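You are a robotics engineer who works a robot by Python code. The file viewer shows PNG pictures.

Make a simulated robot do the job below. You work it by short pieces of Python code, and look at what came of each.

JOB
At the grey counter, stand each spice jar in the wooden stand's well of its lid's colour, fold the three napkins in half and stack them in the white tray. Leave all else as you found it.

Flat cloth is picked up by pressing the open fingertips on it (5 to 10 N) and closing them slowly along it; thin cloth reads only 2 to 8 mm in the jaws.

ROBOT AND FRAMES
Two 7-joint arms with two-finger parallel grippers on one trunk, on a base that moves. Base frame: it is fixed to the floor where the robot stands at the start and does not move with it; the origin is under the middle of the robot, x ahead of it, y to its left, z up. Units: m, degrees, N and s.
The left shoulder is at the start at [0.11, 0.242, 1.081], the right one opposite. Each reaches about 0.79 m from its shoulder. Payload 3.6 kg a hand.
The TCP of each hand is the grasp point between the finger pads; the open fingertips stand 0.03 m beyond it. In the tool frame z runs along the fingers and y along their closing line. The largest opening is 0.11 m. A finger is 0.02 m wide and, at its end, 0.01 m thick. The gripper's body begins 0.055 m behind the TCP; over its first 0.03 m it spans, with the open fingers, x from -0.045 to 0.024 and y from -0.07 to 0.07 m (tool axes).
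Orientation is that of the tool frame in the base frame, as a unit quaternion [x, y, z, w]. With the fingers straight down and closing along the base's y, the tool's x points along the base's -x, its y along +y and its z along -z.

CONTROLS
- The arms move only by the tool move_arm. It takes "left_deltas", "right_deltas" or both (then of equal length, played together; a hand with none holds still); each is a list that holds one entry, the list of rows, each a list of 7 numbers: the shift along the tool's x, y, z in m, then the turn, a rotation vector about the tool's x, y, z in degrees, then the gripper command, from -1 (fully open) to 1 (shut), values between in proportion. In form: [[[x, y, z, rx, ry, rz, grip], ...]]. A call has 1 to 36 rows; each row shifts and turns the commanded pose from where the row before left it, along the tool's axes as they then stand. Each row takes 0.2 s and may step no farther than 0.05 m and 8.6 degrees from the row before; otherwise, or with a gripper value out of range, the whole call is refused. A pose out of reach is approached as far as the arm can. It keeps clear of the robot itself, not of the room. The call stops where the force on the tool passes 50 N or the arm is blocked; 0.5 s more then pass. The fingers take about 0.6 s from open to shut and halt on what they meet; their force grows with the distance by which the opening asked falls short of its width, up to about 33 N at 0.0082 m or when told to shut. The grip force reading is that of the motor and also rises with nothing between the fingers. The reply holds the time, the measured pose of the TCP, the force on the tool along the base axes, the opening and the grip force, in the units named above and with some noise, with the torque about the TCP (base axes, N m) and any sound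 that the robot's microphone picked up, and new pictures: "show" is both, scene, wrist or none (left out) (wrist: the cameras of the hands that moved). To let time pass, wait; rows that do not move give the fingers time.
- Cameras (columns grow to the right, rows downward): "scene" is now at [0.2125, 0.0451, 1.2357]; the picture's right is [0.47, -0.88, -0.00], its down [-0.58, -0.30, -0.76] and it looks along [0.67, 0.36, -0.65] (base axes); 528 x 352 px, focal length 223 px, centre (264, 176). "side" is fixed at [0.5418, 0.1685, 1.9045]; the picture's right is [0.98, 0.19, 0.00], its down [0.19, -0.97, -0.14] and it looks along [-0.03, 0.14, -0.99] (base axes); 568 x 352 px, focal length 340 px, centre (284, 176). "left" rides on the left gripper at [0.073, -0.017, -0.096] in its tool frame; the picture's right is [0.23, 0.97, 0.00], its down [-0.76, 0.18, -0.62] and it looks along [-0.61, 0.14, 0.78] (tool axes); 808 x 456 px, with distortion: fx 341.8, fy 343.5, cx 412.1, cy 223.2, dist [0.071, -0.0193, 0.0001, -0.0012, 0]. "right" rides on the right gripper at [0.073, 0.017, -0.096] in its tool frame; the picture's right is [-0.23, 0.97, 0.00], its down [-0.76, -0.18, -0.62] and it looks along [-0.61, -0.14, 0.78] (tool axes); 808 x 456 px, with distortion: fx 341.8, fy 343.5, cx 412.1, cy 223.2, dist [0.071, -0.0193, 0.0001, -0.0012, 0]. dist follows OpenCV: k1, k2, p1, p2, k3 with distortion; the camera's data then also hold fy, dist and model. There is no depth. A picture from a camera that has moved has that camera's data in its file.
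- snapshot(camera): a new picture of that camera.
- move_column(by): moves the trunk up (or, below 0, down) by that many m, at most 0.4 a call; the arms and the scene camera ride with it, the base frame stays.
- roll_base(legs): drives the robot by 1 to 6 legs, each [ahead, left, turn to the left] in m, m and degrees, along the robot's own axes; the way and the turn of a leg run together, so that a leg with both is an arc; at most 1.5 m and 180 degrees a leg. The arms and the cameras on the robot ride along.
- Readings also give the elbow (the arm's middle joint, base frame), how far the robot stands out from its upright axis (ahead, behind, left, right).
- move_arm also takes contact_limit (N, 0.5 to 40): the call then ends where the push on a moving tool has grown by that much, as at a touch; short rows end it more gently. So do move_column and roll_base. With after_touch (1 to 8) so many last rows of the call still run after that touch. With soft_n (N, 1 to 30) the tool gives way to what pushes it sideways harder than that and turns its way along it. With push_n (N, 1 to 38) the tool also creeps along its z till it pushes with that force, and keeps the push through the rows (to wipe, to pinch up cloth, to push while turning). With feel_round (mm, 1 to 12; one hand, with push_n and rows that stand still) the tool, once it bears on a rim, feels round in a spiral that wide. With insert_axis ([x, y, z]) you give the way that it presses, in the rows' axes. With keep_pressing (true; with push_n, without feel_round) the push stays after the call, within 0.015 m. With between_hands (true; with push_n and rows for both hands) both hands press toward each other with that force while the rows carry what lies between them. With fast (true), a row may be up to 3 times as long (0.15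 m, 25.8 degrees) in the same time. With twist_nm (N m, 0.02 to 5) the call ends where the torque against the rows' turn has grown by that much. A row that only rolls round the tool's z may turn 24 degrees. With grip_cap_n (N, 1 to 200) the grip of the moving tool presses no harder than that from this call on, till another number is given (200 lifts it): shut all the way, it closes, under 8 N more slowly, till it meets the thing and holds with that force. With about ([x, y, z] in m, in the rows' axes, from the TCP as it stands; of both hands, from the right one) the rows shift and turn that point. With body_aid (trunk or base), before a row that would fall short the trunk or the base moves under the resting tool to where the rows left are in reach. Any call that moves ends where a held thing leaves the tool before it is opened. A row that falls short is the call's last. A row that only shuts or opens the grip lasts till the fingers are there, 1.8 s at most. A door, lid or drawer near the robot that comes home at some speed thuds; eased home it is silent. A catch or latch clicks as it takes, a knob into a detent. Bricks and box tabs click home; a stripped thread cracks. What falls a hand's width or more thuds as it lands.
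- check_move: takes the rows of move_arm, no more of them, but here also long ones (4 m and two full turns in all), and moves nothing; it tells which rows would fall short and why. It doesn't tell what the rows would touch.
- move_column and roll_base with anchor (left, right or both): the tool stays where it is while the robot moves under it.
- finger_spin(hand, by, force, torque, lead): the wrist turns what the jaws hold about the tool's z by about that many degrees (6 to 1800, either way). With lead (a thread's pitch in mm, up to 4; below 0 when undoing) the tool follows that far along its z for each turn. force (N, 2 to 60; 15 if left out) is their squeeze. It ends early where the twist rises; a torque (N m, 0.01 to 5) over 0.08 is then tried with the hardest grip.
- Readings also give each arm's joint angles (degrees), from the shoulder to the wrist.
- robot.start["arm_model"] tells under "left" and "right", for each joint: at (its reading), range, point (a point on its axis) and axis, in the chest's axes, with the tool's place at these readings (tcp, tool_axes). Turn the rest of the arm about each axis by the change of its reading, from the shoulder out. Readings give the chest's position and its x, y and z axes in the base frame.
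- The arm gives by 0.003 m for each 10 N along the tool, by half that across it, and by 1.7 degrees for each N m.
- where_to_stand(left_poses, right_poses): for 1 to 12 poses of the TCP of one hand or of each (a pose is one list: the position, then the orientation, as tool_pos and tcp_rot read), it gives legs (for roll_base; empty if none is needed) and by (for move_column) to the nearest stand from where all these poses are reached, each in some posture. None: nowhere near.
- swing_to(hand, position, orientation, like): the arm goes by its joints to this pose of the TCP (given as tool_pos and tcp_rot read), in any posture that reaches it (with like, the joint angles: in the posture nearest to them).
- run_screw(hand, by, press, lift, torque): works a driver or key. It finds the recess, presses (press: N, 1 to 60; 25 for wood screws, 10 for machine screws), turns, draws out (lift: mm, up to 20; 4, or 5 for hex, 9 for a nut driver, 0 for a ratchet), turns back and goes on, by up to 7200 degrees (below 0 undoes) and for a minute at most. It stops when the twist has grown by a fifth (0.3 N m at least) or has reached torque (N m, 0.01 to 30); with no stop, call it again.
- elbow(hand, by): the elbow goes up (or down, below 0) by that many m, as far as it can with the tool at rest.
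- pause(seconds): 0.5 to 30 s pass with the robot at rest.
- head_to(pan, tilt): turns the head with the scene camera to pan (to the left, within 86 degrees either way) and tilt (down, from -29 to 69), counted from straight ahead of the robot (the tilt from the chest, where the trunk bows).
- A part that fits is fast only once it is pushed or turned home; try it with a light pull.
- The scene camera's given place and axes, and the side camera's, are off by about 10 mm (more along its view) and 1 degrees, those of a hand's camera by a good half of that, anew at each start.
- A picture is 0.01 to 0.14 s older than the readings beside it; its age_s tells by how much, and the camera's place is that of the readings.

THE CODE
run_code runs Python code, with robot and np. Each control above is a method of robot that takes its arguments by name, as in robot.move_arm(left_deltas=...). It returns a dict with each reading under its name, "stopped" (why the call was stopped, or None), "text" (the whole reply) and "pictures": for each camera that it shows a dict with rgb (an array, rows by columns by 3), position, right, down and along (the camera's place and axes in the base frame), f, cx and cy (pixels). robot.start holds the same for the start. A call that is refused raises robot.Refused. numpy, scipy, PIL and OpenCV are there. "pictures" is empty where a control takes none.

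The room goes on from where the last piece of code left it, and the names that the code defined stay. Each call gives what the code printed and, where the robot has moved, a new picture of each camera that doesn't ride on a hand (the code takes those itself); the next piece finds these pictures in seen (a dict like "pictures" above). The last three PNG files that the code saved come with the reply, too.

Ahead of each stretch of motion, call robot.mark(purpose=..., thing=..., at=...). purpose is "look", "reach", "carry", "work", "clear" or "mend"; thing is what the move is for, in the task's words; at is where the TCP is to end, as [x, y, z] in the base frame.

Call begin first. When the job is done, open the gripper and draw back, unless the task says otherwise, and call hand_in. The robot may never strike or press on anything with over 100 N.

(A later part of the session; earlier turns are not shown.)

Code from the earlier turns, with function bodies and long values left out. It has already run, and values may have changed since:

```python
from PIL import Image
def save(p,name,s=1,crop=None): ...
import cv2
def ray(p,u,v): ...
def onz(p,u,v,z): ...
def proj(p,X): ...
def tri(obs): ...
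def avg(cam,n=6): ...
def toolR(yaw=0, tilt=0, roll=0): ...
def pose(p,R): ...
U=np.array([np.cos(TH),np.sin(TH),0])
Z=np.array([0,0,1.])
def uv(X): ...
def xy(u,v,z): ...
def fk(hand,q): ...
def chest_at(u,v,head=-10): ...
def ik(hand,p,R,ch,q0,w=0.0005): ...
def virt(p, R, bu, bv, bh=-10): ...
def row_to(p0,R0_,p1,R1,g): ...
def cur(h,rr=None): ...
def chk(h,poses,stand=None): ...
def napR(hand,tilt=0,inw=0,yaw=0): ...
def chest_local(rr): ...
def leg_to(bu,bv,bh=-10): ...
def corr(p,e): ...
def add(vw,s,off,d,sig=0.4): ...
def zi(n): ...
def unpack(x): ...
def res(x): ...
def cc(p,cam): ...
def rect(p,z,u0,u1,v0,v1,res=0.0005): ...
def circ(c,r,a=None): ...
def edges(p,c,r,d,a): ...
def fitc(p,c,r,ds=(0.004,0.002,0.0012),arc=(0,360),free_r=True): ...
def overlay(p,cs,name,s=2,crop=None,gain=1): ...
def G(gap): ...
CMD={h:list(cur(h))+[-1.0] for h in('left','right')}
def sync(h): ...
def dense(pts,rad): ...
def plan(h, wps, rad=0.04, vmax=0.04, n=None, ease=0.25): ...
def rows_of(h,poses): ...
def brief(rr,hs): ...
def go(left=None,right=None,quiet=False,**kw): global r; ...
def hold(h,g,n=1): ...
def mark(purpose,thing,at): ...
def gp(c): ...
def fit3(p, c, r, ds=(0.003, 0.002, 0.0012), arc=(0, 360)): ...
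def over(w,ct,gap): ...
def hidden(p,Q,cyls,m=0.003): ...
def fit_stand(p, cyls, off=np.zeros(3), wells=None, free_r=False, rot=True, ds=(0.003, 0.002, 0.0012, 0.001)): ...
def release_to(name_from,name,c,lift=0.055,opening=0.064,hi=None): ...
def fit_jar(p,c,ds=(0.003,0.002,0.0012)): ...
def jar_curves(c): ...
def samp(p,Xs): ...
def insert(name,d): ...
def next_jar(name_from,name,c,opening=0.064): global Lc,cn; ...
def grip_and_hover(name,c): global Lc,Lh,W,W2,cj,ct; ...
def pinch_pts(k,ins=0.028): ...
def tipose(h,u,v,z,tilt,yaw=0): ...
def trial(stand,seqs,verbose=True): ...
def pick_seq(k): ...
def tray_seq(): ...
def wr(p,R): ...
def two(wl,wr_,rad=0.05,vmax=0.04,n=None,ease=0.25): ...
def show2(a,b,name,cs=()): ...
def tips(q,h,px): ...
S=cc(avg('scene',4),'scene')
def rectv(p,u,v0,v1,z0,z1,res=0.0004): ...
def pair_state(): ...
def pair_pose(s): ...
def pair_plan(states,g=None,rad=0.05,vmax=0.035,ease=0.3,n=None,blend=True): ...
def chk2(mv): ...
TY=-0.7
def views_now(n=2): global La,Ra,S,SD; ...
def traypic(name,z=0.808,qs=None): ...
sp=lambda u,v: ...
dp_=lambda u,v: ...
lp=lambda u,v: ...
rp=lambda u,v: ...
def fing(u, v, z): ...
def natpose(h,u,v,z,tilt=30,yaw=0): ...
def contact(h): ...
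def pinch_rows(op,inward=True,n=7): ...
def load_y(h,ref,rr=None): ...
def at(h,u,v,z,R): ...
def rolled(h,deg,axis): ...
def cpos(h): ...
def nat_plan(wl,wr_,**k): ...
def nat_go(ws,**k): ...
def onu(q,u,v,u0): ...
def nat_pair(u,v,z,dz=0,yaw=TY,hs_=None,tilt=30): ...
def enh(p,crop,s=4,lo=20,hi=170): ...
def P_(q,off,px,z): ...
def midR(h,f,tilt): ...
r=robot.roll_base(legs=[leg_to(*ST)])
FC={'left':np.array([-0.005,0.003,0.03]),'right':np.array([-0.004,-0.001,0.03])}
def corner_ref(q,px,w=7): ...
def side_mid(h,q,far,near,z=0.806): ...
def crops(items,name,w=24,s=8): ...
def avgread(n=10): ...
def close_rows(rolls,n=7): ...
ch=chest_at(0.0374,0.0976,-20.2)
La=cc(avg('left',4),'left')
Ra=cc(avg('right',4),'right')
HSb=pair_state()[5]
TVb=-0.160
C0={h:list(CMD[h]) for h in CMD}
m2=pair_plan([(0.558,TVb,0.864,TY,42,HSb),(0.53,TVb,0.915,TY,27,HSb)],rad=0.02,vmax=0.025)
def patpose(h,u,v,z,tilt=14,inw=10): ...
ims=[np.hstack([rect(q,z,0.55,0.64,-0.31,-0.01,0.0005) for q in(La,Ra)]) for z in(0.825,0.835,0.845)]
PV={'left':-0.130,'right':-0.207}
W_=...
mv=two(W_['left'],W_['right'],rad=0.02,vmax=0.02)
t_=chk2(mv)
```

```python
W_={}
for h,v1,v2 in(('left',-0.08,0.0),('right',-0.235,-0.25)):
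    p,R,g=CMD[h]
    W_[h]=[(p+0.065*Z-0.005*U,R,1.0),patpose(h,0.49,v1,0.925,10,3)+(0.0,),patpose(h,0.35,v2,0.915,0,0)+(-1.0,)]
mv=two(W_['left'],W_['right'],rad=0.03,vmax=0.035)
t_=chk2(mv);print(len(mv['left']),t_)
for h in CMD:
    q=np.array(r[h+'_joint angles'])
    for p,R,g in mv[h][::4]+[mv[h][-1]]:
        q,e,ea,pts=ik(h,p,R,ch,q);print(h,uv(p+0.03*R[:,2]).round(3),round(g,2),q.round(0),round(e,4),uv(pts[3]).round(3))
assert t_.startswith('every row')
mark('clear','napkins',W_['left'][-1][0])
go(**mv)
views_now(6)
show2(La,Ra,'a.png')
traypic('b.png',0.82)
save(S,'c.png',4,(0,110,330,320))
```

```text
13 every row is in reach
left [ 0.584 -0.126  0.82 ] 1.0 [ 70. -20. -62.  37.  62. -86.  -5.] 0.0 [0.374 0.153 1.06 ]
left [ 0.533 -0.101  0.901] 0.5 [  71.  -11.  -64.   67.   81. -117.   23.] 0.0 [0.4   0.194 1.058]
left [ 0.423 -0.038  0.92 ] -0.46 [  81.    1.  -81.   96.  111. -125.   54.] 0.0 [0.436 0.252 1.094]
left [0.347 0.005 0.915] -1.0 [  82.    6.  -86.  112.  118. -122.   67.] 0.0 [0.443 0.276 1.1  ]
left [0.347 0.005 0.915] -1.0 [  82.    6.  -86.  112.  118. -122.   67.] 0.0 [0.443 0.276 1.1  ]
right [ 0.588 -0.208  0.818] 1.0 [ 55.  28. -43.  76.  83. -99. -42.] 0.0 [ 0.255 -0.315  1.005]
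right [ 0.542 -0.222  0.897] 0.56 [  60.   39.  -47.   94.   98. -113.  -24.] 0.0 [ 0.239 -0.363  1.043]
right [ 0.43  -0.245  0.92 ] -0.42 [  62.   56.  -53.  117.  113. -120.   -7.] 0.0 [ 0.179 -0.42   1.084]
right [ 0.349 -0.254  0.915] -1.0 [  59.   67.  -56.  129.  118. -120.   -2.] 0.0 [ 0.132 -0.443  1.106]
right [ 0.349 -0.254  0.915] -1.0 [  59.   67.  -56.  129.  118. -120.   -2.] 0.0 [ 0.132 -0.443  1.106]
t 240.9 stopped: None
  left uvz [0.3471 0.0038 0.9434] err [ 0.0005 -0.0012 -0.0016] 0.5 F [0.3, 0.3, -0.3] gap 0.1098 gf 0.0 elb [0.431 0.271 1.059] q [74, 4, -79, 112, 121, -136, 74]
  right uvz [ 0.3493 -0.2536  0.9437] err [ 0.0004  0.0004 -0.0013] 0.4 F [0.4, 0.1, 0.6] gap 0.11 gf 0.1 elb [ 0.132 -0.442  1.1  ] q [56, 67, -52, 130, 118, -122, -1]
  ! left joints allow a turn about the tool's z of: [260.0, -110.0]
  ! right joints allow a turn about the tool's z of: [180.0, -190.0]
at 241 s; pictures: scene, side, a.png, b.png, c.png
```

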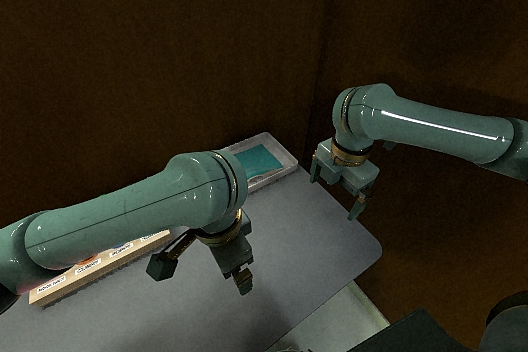

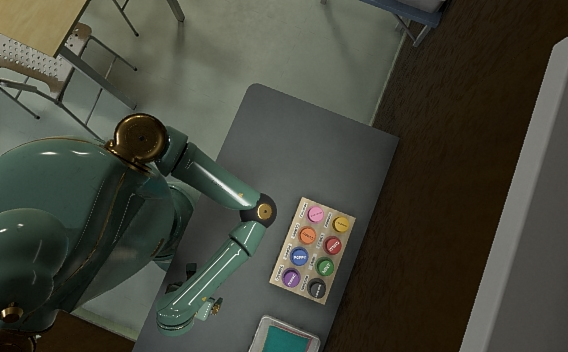

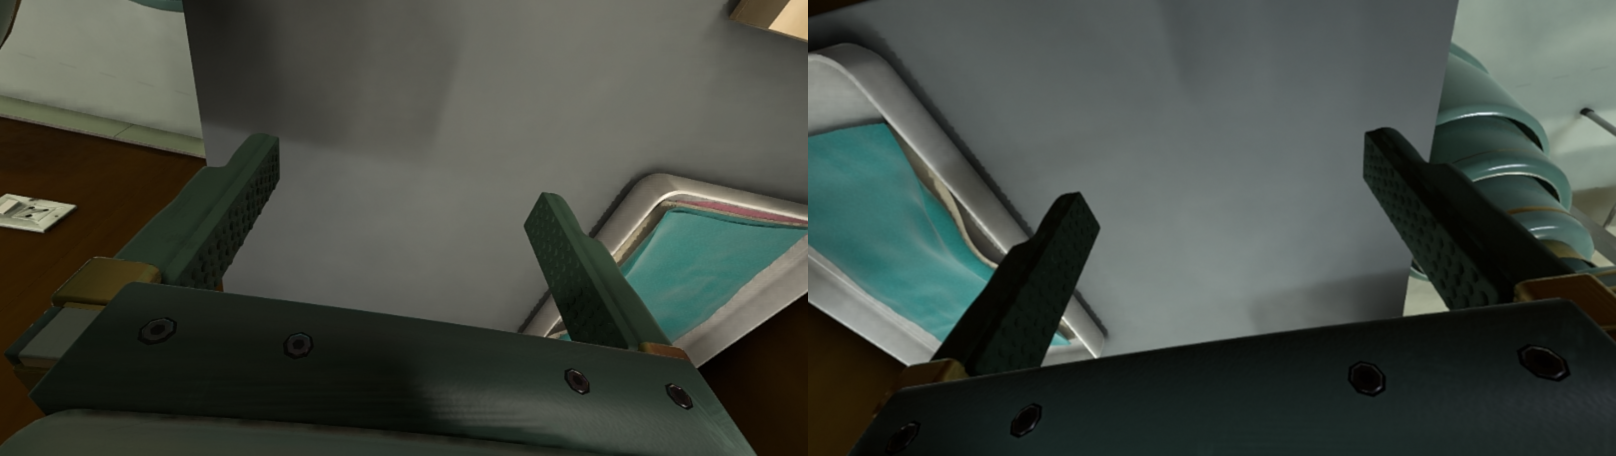

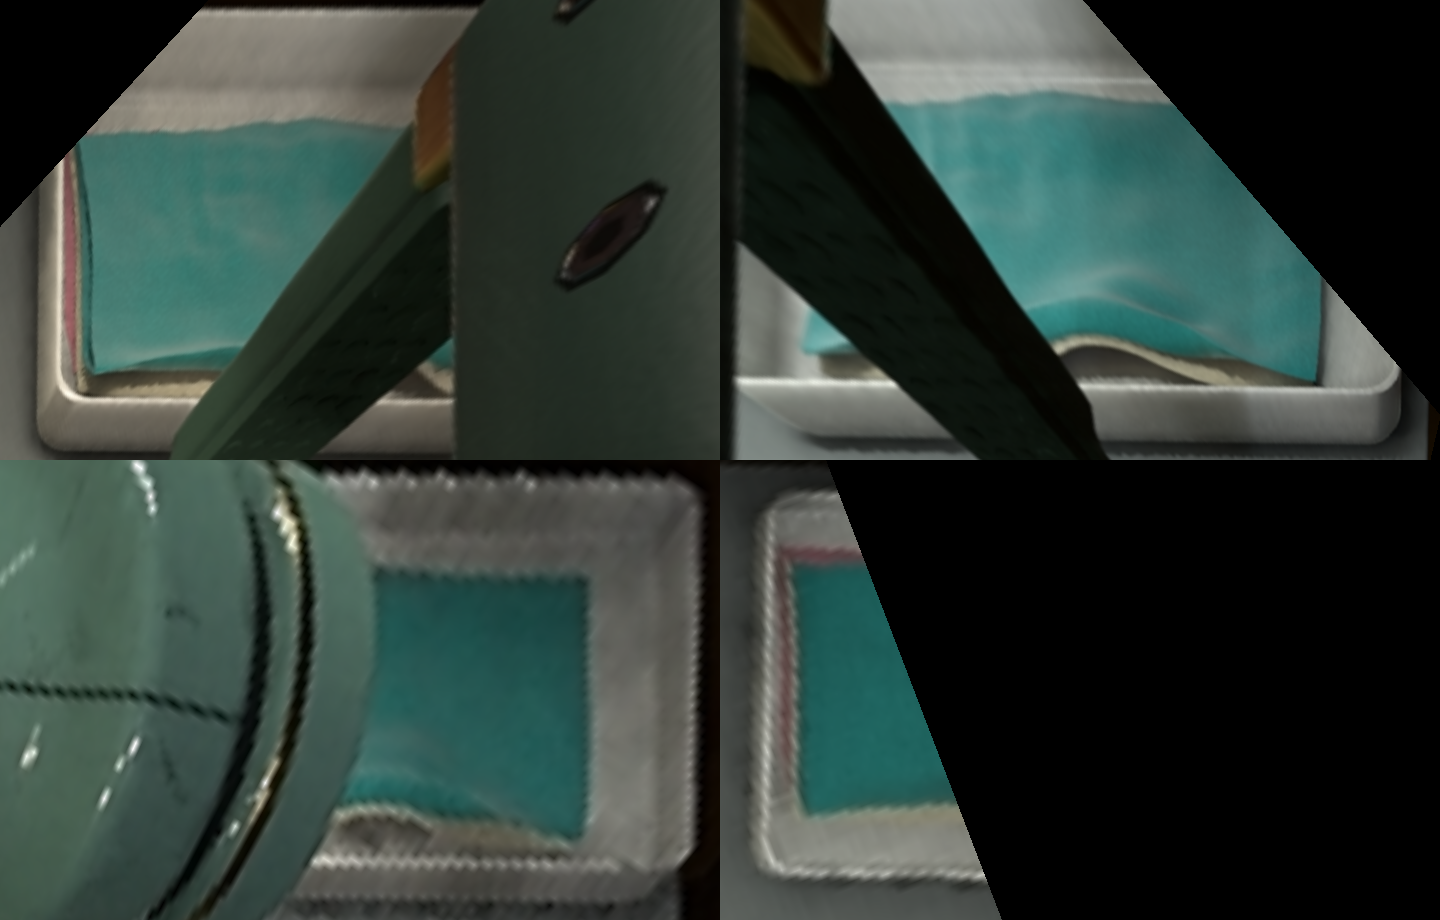

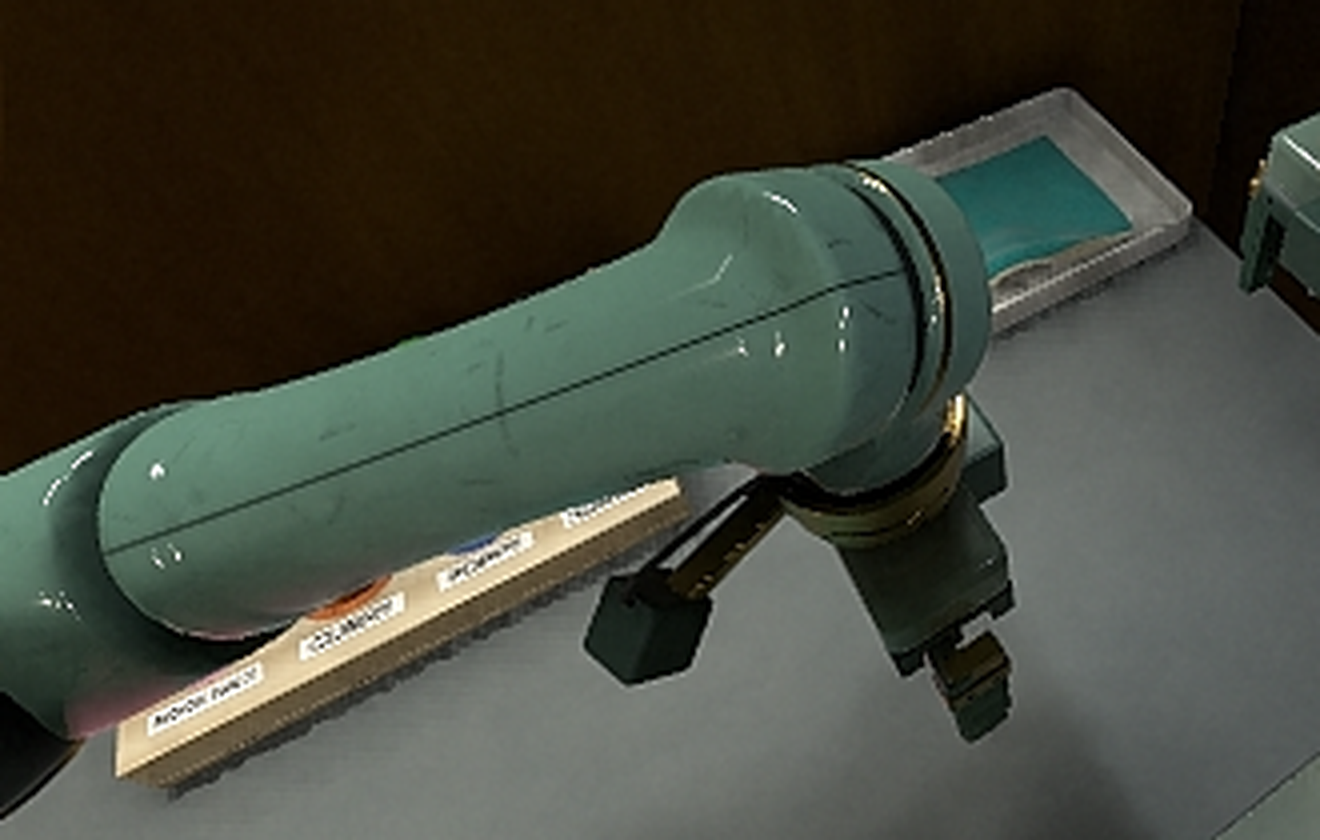

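```python
S0=robot.start['pictures']['side'];SDr=avg('side',8)
a=np.asarray(S0['rgb'],np.uint8);b=SDr['rgb'].astype(np.uint8)
Image.fromarray(np.vstack([cv2.resize(x,None,fx=2,fy=2,interpolation=cv2.INTER_CUBIC) for x in(a,b)])).save('a.png')
SDc=cc(SDr,'side');S0c=cc(dict(S0),'side')
Image.fromarray(np.hstack([rect(q,0.84,0.48,0.76,-0.12,0.41,0.0007) for q in(S0c,SDc)])).save('b.png')
Image.fromarray(np.hstack([enh(La,(560,130,808,380),3,5,200),enh(Ra,(0,60,300,360),3,5,200)[:750]])).save('c.png')
```

```text
at 241 s; pictures: a.png, b.png, c.png
```

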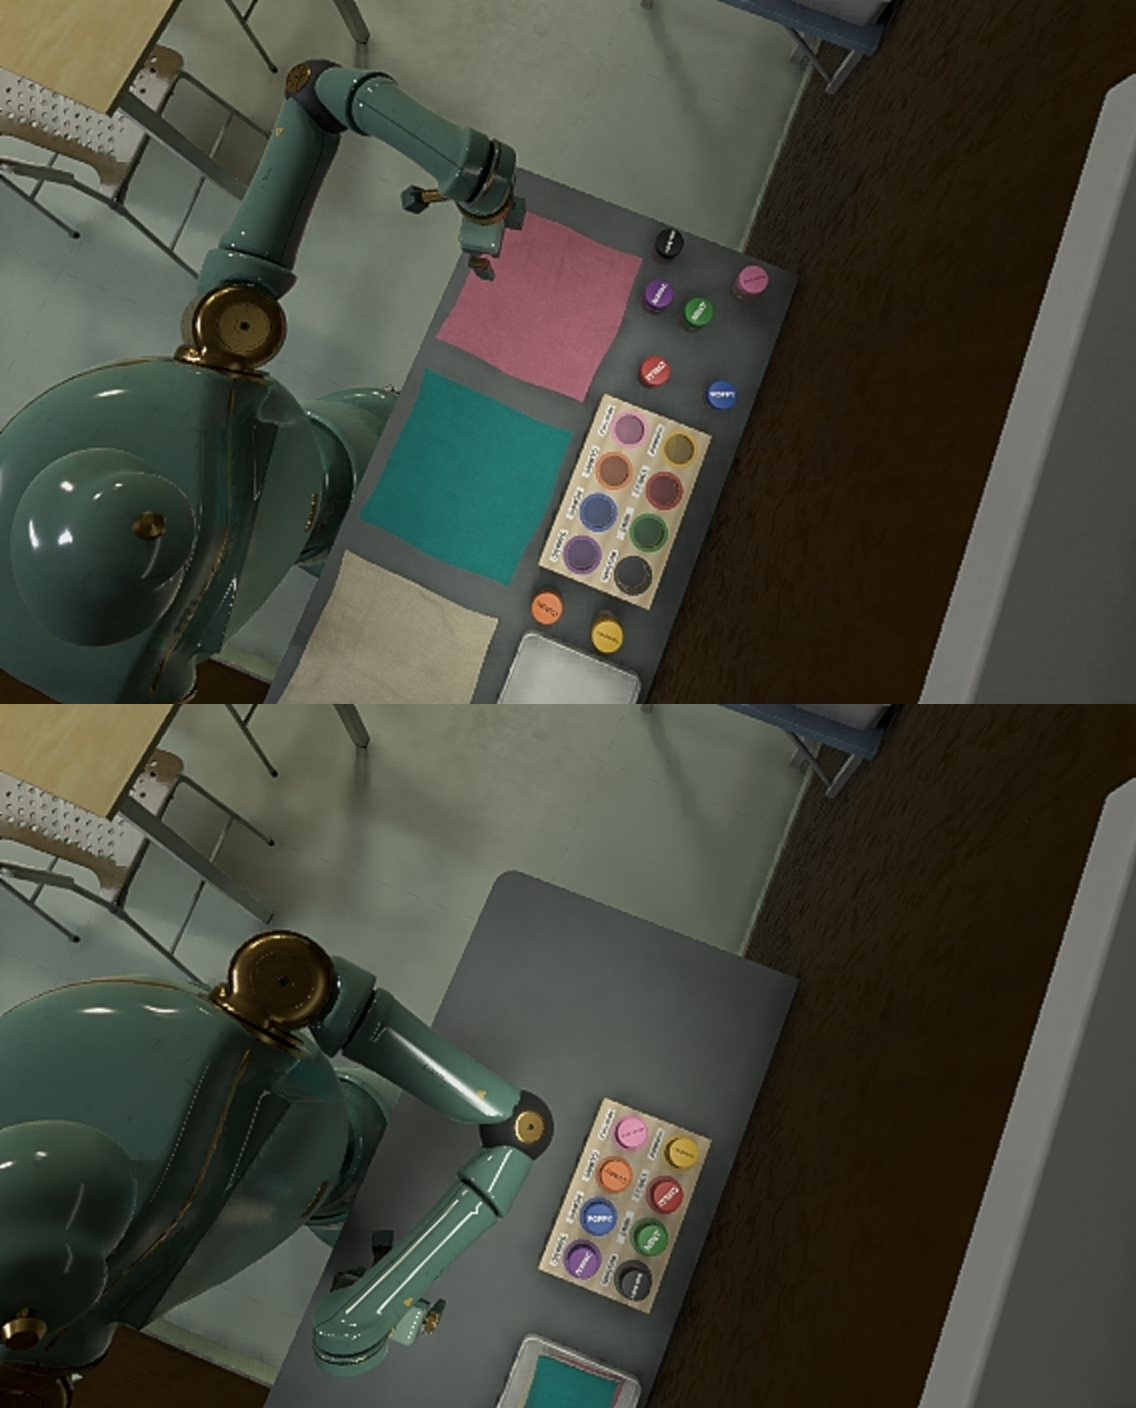

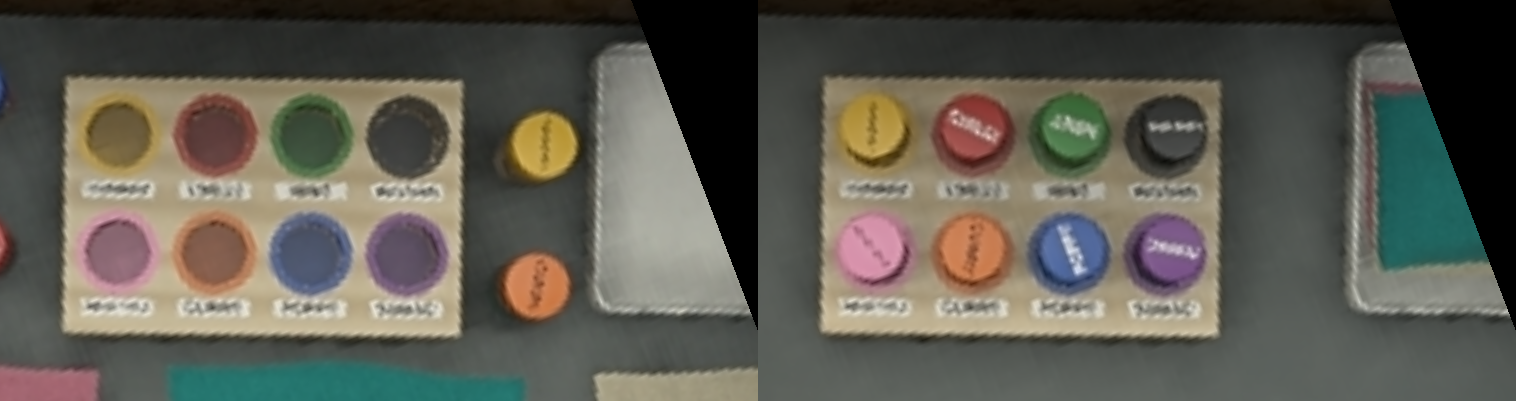

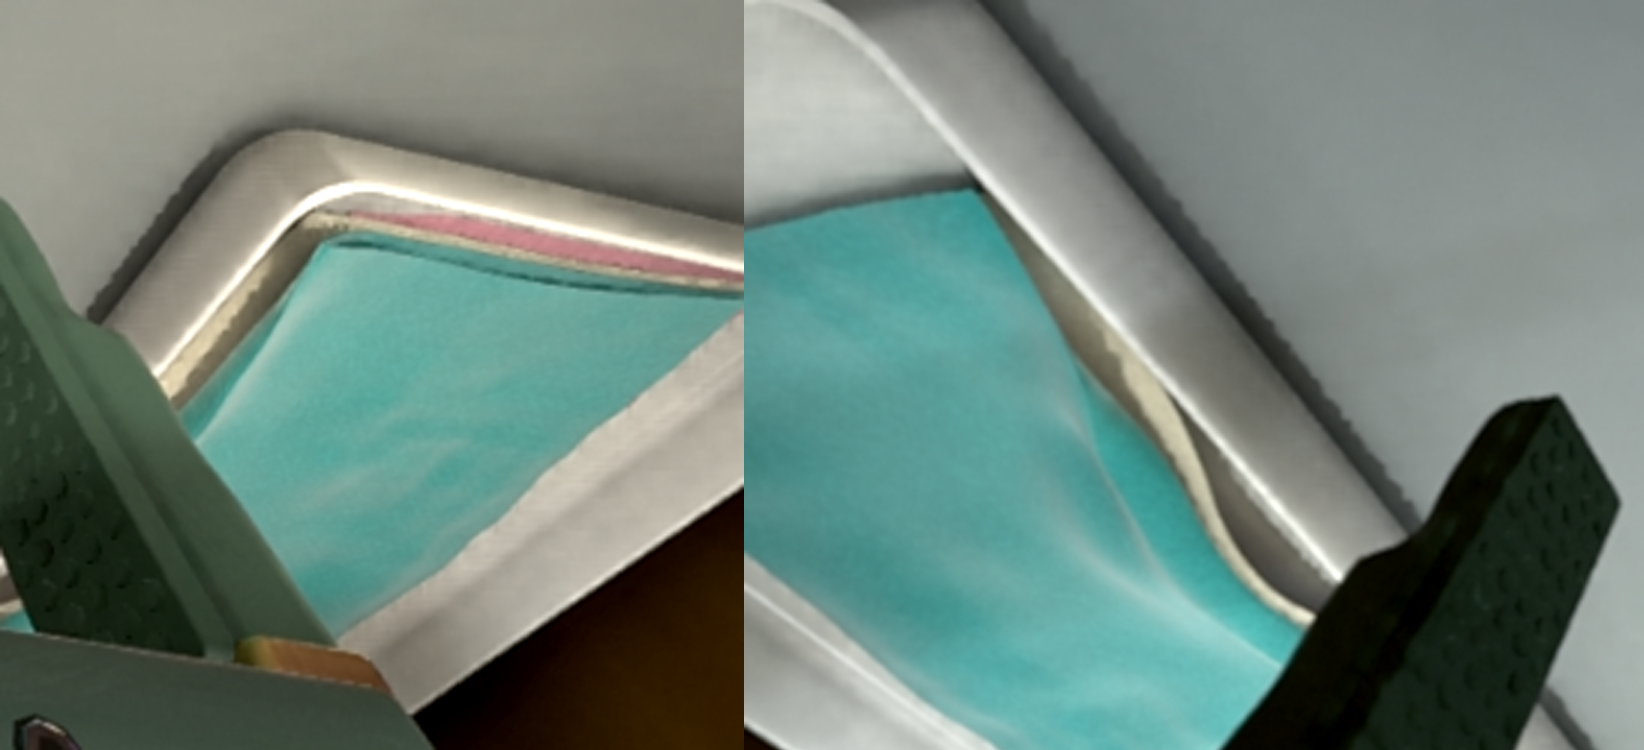

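Request:
hand_in()

```text
Handed in.
```

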